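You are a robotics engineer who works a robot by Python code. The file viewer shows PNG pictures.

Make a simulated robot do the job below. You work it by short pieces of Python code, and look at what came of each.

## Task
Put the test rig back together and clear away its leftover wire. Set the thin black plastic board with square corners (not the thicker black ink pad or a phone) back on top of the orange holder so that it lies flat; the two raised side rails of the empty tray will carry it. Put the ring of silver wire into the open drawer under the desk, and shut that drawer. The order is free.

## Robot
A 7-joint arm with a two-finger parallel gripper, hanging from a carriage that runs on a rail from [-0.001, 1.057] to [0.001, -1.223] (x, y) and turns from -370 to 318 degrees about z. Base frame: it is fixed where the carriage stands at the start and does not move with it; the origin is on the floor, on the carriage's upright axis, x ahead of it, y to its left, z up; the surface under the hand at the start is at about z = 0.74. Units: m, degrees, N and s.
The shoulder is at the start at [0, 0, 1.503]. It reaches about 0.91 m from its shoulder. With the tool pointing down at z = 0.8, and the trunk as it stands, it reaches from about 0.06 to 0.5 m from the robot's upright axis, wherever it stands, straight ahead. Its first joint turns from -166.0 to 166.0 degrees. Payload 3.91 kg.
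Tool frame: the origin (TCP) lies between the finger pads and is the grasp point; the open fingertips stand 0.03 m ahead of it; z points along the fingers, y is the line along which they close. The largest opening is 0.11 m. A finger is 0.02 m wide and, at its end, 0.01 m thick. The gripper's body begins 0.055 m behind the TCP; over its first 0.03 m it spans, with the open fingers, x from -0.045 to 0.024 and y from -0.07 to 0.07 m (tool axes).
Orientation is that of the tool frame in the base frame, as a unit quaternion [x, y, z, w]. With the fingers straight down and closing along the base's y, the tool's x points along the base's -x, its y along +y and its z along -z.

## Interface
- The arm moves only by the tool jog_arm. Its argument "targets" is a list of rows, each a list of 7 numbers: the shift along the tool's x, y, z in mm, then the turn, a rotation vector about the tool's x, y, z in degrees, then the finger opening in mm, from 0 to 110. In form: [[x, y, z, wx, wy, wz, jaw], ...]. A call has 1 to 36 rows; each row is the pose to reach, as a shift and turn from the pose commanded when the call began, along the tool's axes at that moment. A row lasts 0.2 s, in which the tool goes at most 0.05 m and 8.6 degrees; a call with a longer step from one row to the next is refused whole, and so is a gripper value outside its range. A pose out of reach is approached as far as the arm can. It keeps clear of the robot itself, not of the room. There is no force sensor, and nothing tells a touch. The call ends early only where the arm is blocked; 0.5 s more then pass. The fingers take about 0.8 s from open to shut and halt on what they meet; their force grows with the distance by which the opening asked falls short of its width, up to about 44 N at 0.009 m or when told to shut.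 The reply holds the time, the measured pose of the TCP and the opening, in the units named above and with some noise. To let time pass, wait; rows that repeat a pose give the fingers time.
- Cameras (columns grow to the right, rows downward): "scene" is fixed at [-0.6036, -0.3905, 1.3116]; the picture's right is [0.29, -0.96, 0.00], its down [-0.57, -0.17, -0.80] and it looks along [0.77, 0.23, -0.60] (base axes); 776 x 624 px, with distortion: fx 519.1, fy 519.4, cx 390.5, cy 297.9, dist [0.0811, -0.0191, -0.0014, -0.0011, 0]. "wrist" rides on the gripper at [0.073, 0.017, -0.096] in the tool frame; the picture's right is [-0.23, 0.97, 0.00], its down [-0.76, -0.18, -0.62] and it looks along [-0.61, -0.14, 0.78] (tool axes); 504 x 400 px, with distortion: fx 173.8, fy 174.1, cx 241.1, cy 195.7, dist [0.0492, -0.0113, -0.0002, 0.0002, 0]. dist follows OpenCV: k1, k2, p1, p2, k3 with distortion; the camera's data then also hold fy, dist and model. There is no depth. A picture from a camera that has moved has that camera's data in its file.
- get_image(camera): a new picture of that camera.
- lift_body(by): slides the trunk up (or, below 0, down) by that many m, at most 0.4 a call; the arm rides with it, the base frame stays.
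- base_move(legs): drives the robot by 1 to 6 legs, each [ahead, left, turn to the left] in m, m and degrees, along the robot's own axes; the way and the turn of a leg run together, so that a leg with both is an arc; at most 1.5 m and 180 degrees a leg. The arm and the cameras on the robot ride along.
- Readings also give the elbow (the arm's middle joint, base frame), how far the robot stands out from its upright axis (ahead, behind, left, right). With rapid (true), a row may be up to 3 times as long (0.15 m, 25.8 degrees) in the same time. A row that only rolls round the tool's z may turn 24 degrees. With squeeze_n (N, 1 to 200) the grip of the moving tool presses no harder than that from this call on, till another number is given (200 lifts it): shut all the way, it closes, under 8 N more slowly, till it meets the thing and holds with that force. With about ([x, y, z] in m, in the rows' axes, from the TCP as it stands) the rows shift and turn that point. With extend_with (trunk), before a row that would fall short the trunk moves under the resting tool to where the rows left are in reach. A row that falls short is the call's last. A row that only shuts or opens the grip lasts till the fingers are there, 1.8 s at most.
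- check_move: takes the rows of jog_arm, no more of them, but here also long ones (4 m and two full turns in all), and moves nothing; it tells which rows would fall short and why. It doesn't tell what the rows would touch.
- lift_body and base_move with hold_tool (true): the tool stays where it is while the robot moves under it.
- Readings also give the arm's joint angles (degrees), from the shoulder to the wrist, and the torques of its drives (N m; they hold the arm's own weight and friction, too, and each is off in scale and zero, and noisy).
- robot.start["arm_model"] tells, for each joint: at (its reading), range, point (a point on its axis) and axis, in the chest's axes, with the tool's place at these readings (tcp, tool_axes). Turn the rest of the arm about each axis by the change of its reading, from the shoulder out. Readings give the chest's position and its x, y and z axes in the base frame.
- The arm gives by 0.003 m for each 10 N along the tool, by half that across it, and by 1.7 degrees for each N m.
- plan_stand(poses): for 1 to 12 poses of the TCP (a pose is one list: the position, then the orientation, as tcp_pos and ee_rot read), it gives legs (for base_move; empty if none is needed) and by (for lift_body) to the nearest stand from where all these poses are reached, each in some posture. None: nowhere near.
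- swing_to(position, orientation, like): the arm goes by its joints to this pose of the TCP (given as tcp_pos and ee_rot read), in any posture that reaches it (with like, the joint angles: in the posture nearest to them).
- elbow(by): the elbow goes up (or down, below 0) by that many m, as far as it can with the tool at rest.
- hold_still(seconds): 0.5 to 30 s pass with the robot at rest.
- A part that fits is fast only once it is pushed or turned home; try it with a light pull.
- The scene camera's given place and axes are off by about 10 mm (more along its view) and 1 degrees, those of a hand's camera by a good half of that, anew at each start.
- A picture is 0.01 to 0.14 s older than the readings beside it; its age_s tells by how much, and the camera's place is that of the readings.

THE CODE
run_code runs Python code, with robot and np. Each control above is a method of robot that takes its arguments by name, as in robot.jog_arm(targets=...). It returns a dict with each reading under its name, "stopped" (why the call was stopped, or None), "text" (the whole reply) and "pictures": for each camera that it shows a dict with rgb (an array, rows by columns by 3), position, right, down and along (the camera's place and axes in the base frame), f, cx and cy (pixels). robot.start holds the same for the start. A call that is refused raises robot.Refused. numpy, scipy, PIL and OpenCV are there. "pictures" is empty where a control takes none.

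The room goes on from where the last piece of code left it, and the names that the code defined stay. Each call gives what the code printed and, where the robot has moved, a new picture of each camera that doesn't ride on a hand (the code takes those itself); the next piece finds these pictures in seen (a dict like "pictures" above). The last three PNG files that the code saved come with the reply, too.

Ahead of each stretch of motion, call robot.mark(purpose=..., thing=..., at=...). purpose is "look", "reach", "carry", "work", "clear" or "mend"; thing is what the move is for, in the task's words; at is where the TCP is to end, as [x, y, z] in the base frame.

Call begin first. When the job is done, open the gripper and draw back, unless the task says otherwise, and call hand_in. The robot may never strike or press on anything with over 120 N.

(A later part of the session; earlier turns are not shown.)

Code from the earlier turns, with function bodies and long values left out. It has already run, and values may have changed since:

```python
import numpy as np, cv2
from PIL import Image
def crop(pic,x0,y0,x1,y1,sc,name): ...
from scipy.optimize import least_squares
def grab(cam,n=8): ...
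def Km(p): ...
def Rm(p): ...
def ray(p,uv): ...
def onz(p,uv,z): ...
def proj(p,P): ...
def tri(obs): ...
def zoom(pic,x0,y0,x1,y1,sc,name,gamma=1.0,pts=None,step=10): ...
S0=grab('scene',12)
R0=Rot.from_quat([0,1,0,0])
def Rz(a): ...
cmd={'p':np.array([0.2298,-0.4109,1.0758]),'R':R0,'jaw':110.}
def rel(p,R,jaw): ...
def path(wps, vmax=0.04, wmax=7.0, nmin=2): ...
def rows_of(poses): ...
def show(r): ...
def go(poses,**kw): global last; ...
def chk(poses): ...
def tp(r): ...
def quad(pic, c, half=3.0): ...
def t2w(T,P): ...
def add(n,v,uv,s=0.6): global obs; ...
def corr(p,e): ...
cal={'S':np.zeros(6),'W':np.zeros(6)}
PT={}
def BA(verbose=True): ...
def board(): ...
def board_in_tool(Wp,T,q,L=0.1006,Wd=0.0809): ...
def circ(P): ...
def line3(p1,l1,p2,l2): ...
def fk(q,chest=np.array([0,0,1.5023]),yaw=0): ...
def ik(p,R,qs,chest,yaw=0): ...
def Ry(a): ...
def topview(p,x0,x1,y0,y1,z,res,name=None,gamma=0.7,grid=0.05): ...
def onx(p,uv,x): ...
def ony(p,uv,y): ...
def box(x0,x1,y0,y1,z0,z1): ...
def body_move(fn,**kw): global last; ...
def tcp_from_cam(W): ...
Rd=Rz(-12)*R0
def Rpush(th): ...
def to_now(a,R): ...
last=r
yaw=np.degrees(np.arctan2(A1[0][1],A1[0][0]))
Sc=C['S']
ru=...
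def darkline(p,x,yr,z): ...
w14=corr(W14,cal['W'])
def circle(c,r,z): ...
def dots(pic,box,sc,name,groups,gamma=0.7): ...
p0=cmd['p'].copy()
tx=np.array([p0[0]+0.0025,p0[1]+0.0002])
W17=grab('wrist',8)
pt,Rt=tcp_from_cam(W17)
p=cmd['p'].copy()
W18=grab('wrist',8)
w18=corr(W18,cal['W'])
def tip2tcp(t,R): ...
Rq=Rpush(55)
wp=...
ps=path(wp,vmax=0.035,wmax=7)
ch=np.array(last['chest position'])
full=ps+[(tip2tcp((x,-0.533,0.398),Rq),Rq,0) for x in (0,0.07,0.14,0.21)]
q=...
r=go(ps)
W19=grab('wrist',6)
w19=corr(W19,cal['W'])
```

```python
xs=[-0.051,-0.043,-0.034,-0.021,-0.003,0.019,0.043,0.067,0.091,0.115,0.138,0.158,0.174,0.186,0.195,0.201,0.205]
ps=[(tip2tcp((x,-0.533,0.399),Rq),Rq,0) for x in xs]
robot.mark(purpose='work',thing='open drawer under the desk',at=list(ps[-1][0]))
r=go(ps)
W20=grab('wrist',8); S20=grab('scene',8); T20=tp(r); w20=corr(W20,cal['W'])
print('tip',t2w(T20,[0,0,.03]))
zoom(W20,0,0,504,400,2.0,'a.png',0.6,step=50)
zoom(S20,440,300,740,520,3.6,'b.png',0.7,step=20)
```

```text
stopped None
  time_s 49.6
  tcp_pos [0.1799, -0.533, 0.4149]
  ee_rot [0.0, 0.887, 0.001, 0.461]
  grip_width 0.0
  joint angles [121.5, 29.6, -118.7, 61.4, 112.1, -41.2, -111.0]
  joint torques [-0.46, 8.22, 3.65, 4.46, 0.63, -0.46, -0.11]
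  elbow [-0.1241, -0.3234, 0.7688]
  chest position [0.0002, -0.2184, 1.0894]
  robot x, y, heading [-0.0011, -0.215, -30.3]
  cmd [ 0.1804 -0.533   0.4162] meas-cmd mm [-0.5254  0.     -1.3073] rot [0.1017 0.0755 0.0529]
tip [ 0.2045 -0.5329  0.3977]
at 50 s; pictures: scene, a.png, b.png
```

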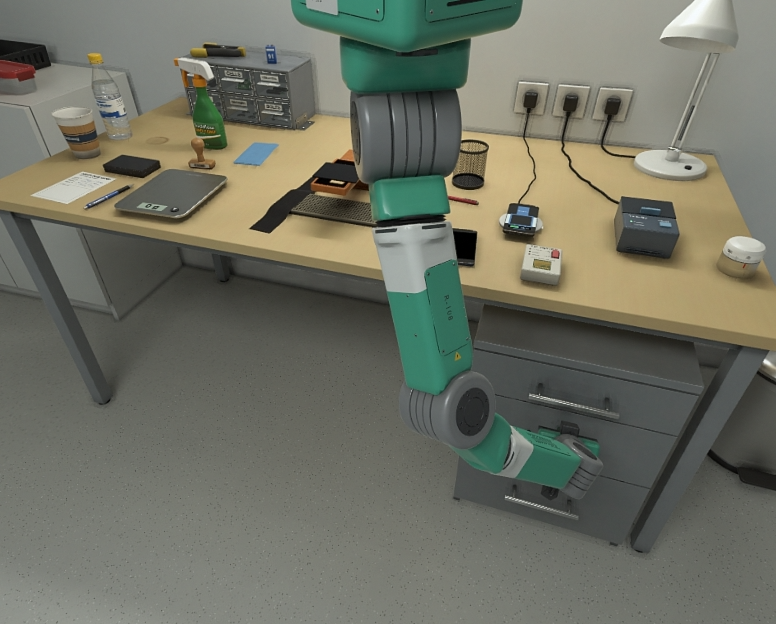

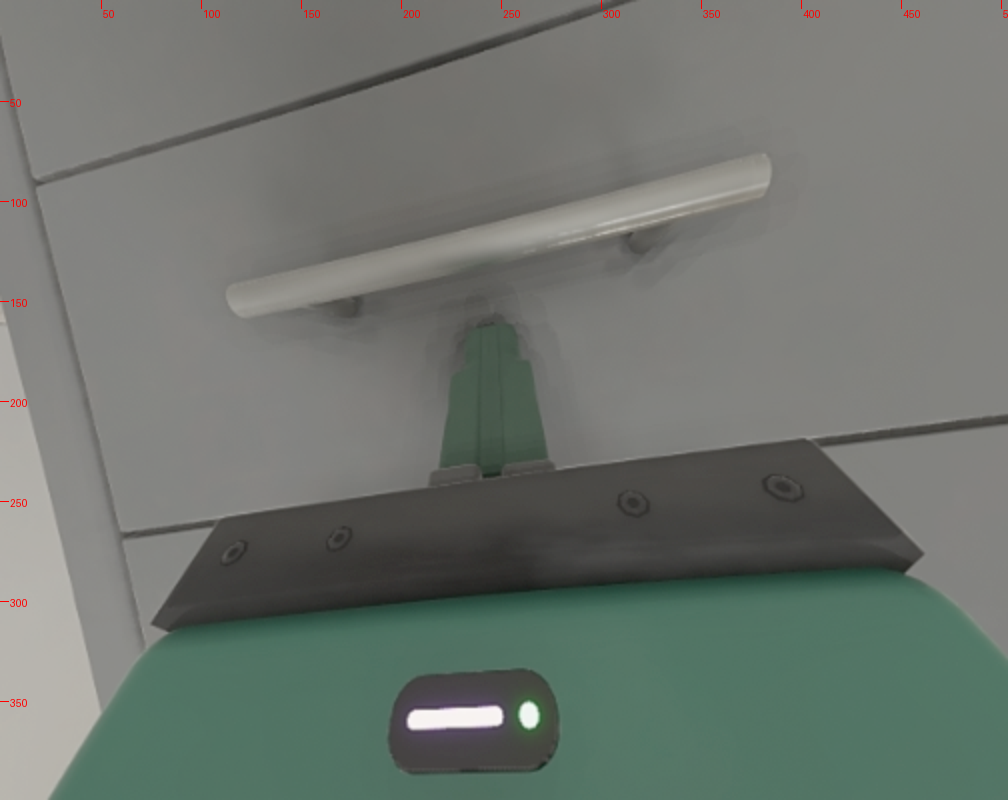

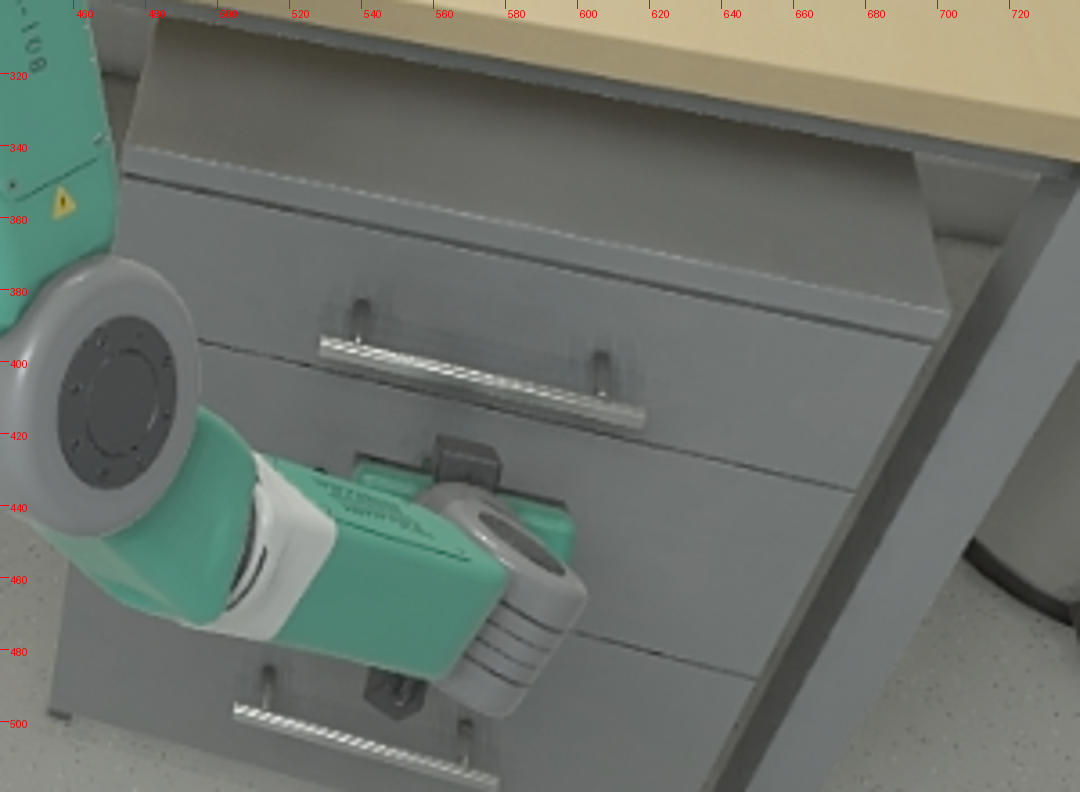

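```python
zoom(W20,0,60,130,300,4.4,'a.png',0.5,step=20)
zoom(S20,630,380,710,510,8,'b.png',0.6,step=10)
print('handle R',tri([(w19,(127.5,153.5)),(Sc,(604.3,583.3))]),tri([(w19,(127.5,153.5)),(w14,(112.3,38))]))
def handle_x(w,a,b,L=0.17):
    d=ray(w,[a,b]); f=lambda x:(lambda P:np.linalg.norm(P[0]-P[1])-L)(w['position']+d*((x[0]-w['position'][0])/d[:,0])[:,None])
    x=least_squares(f,[w['position'][0]+0.15]).x[0]; return onx(w,[a,b],x)
print(handle_x(w19,(128,153),(369.5,98.5))); print(handle_x(w20,(114,150),(384,86)))
print(onx(w20,[[61.5,267],[18.5,90]],0.211))
```

```text
handle R (array([-0.0794, -0.6184,  0.3679]), [array([0.3, 0. ]), array([0.1, 0.1])]) (array([-0.0768, -0.6191,  0.3665]), [array([ 1.8, -1.1]), array([-1.4, -0.2])])
[[-0.0794 -0.6182  0.3675]
 [-0.0794 -0.4482  0.3681]]
[[ 0.1712 -0.6189  0.369 ]
 [ 0.1712 -0.4489  0.3687]]
[[ 0.211  -0.737   0.4575]
 [ 0.211  -0.7363  0.2819]]
at 50 s; pictures: a.png, b.png
```

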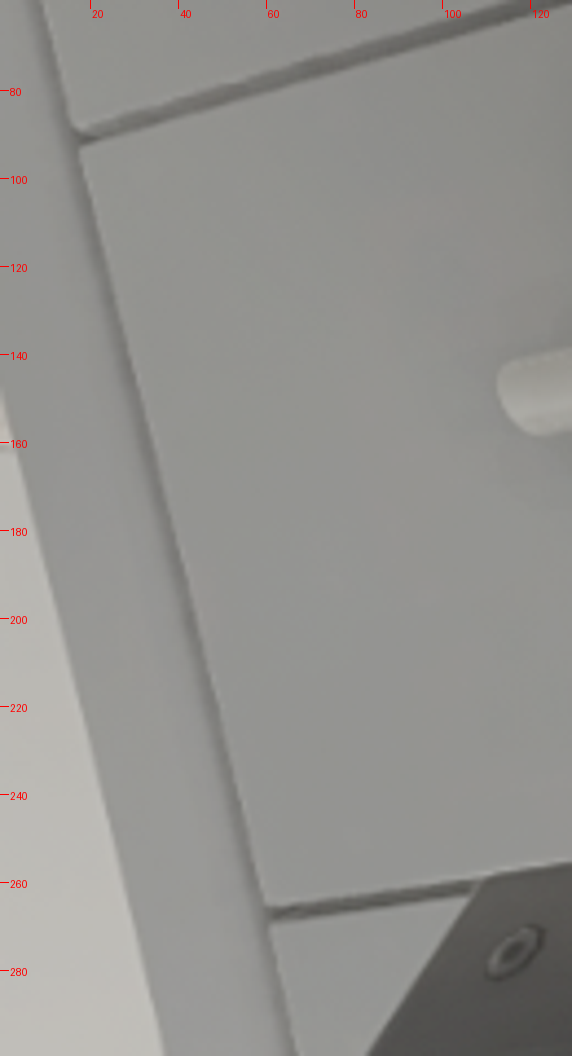

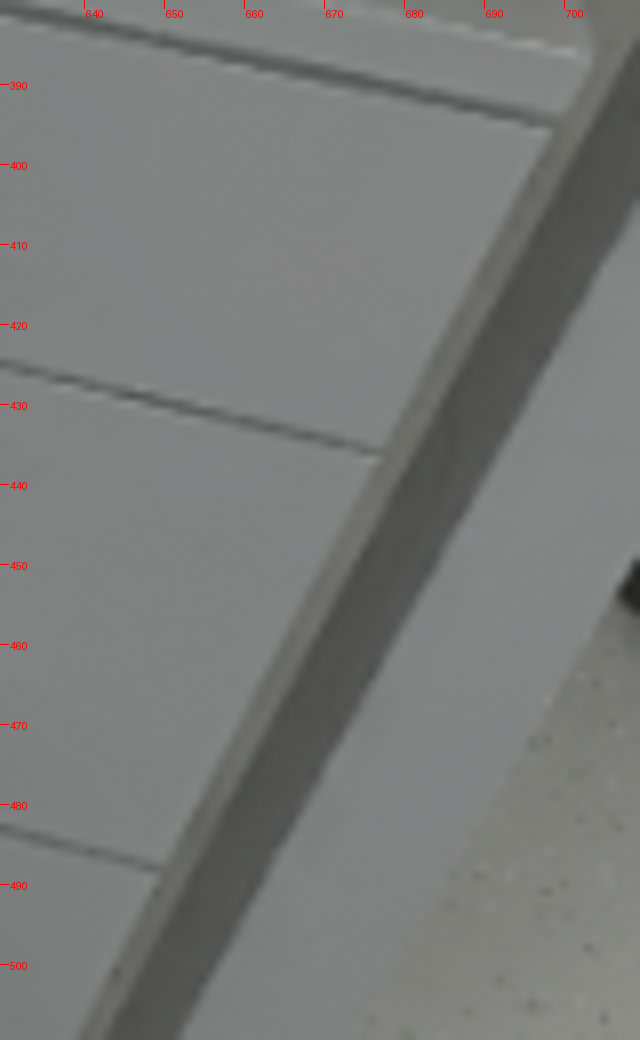

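```python
end=tip2tcp((0.06,-0.525,0.46),Rq)
robot.mark(purpose='clear',thing='open drawer under the desk',at=list(end))
ps=path([(tip2tcp((0.165,-0.533,0.412),Rq),Rq,25),(end,Rq,110)],vmax=0.035)
r=go(ps,squeeze_n=200)
S21=grab('scene',8); W21=grab('wrist',6)
zoom(S21,280,135,400,205,9,'a.png',0.7,step=20)
zoom(W21,0,0,504,400,2.0,'b.png',0.7,step=50)
d=np.abs(S21['rgb'].astype(float)-S0['rgb'].astype(float)).max(2)
Image.fromarray(np.clip(d*4,0,255).astype(np.uint8)).resize((1164,936)).save('c.png')
```

```text
stopped None
  time_s 51.5
  tcp_pos [0.036, -0.5254, 0.4765]
  ee_rot [0.001, 0.888, -0.001, 0.459]
  grip_width 0.1097
  joint angles [141.5, 45.1, -128.6, 76.3, 115.1, -49.8, -110.9]
  joint torques [-0.89, 10.61, 5.66, 3.38, 0.71, -0.49, -0.12]
  elbow [-0.2278, -0.2804, 0.8204]
  chest position [0.0004, -0.2183, 1.0896]
  robot x, y, heading [-0.0011, -0.215, -30.3]
  cmd [ 0.0354 -0.525   0.4772] meas-cmd mm [ 0.5746 -0.4    -0.7073] rot [-0.0488  0.3318 -0.1546]
at 51 s; pictures: scene, a.png, b.png, c.png
```

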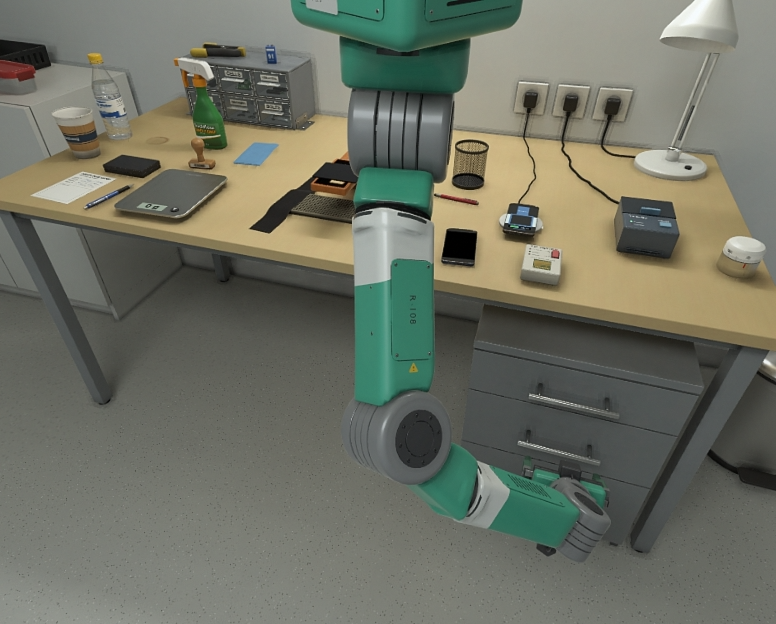

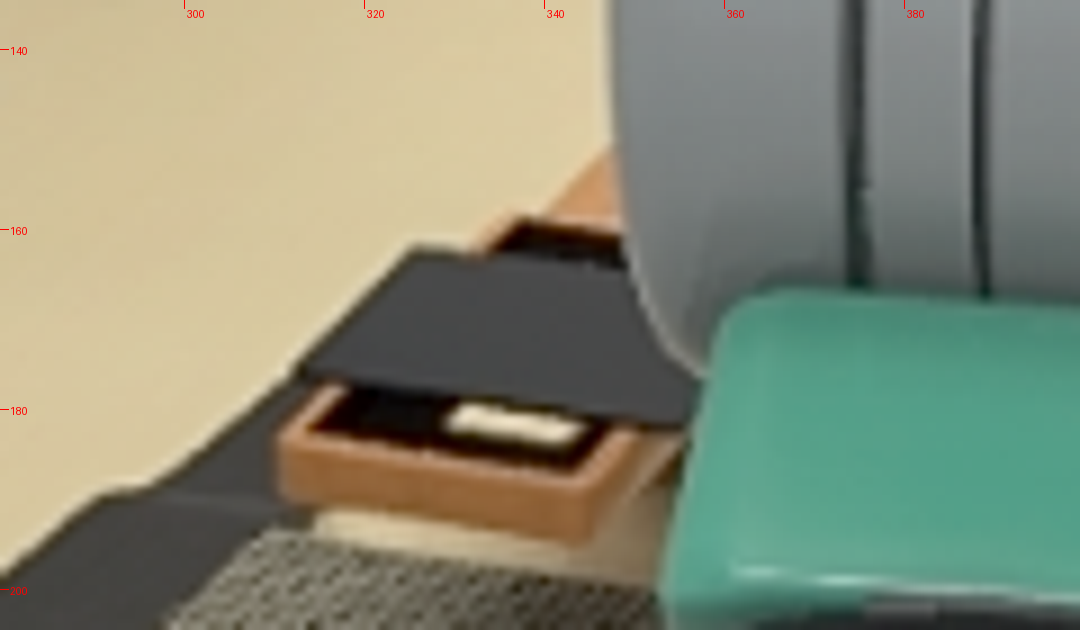

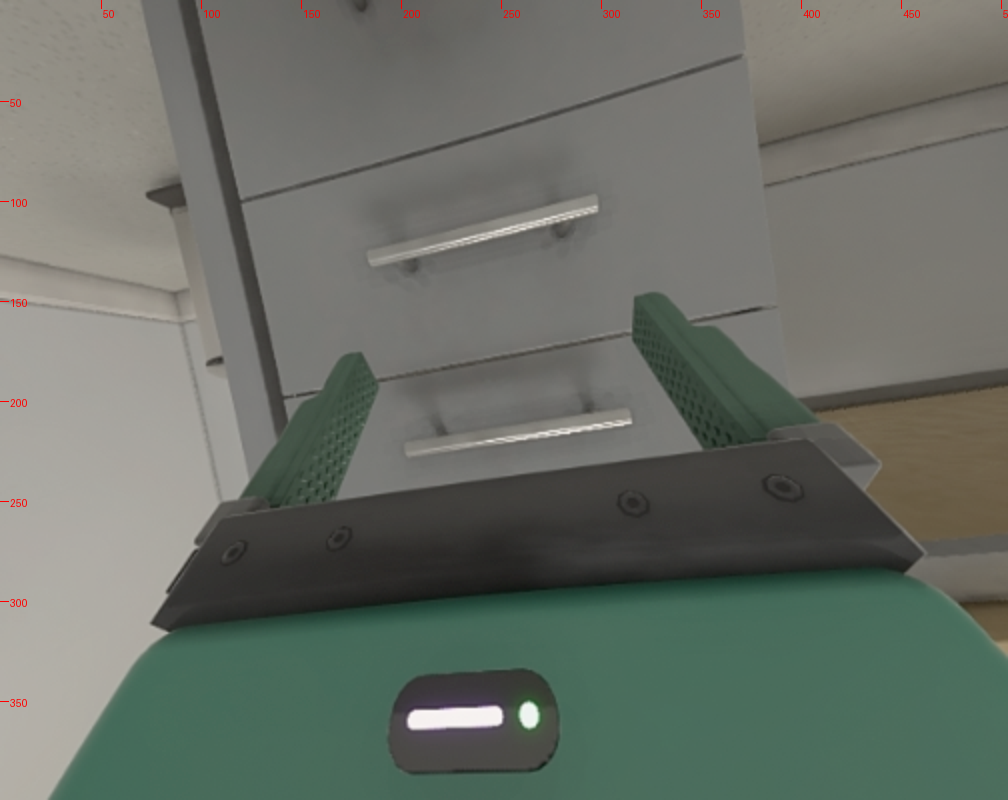

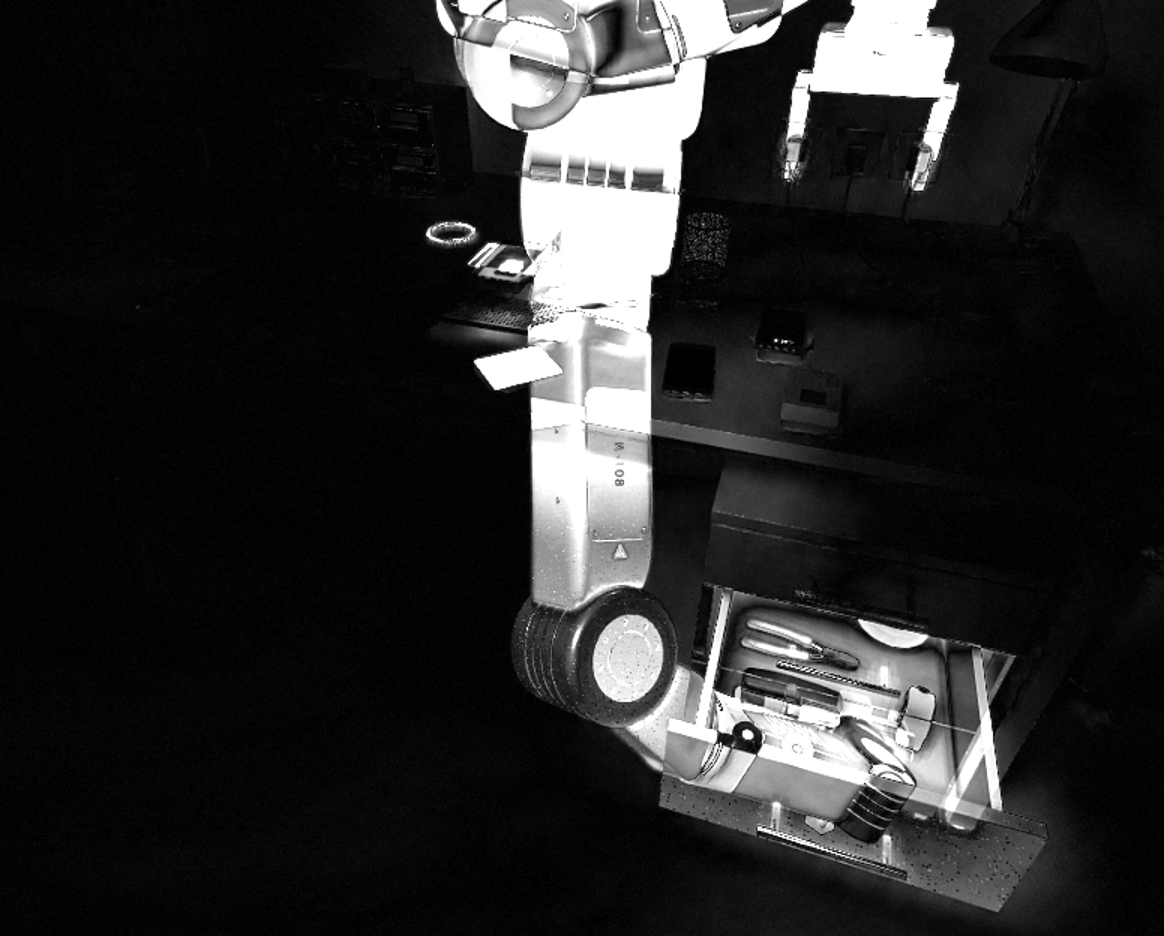

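Request:
hand_in()

```text
Handed in.
```

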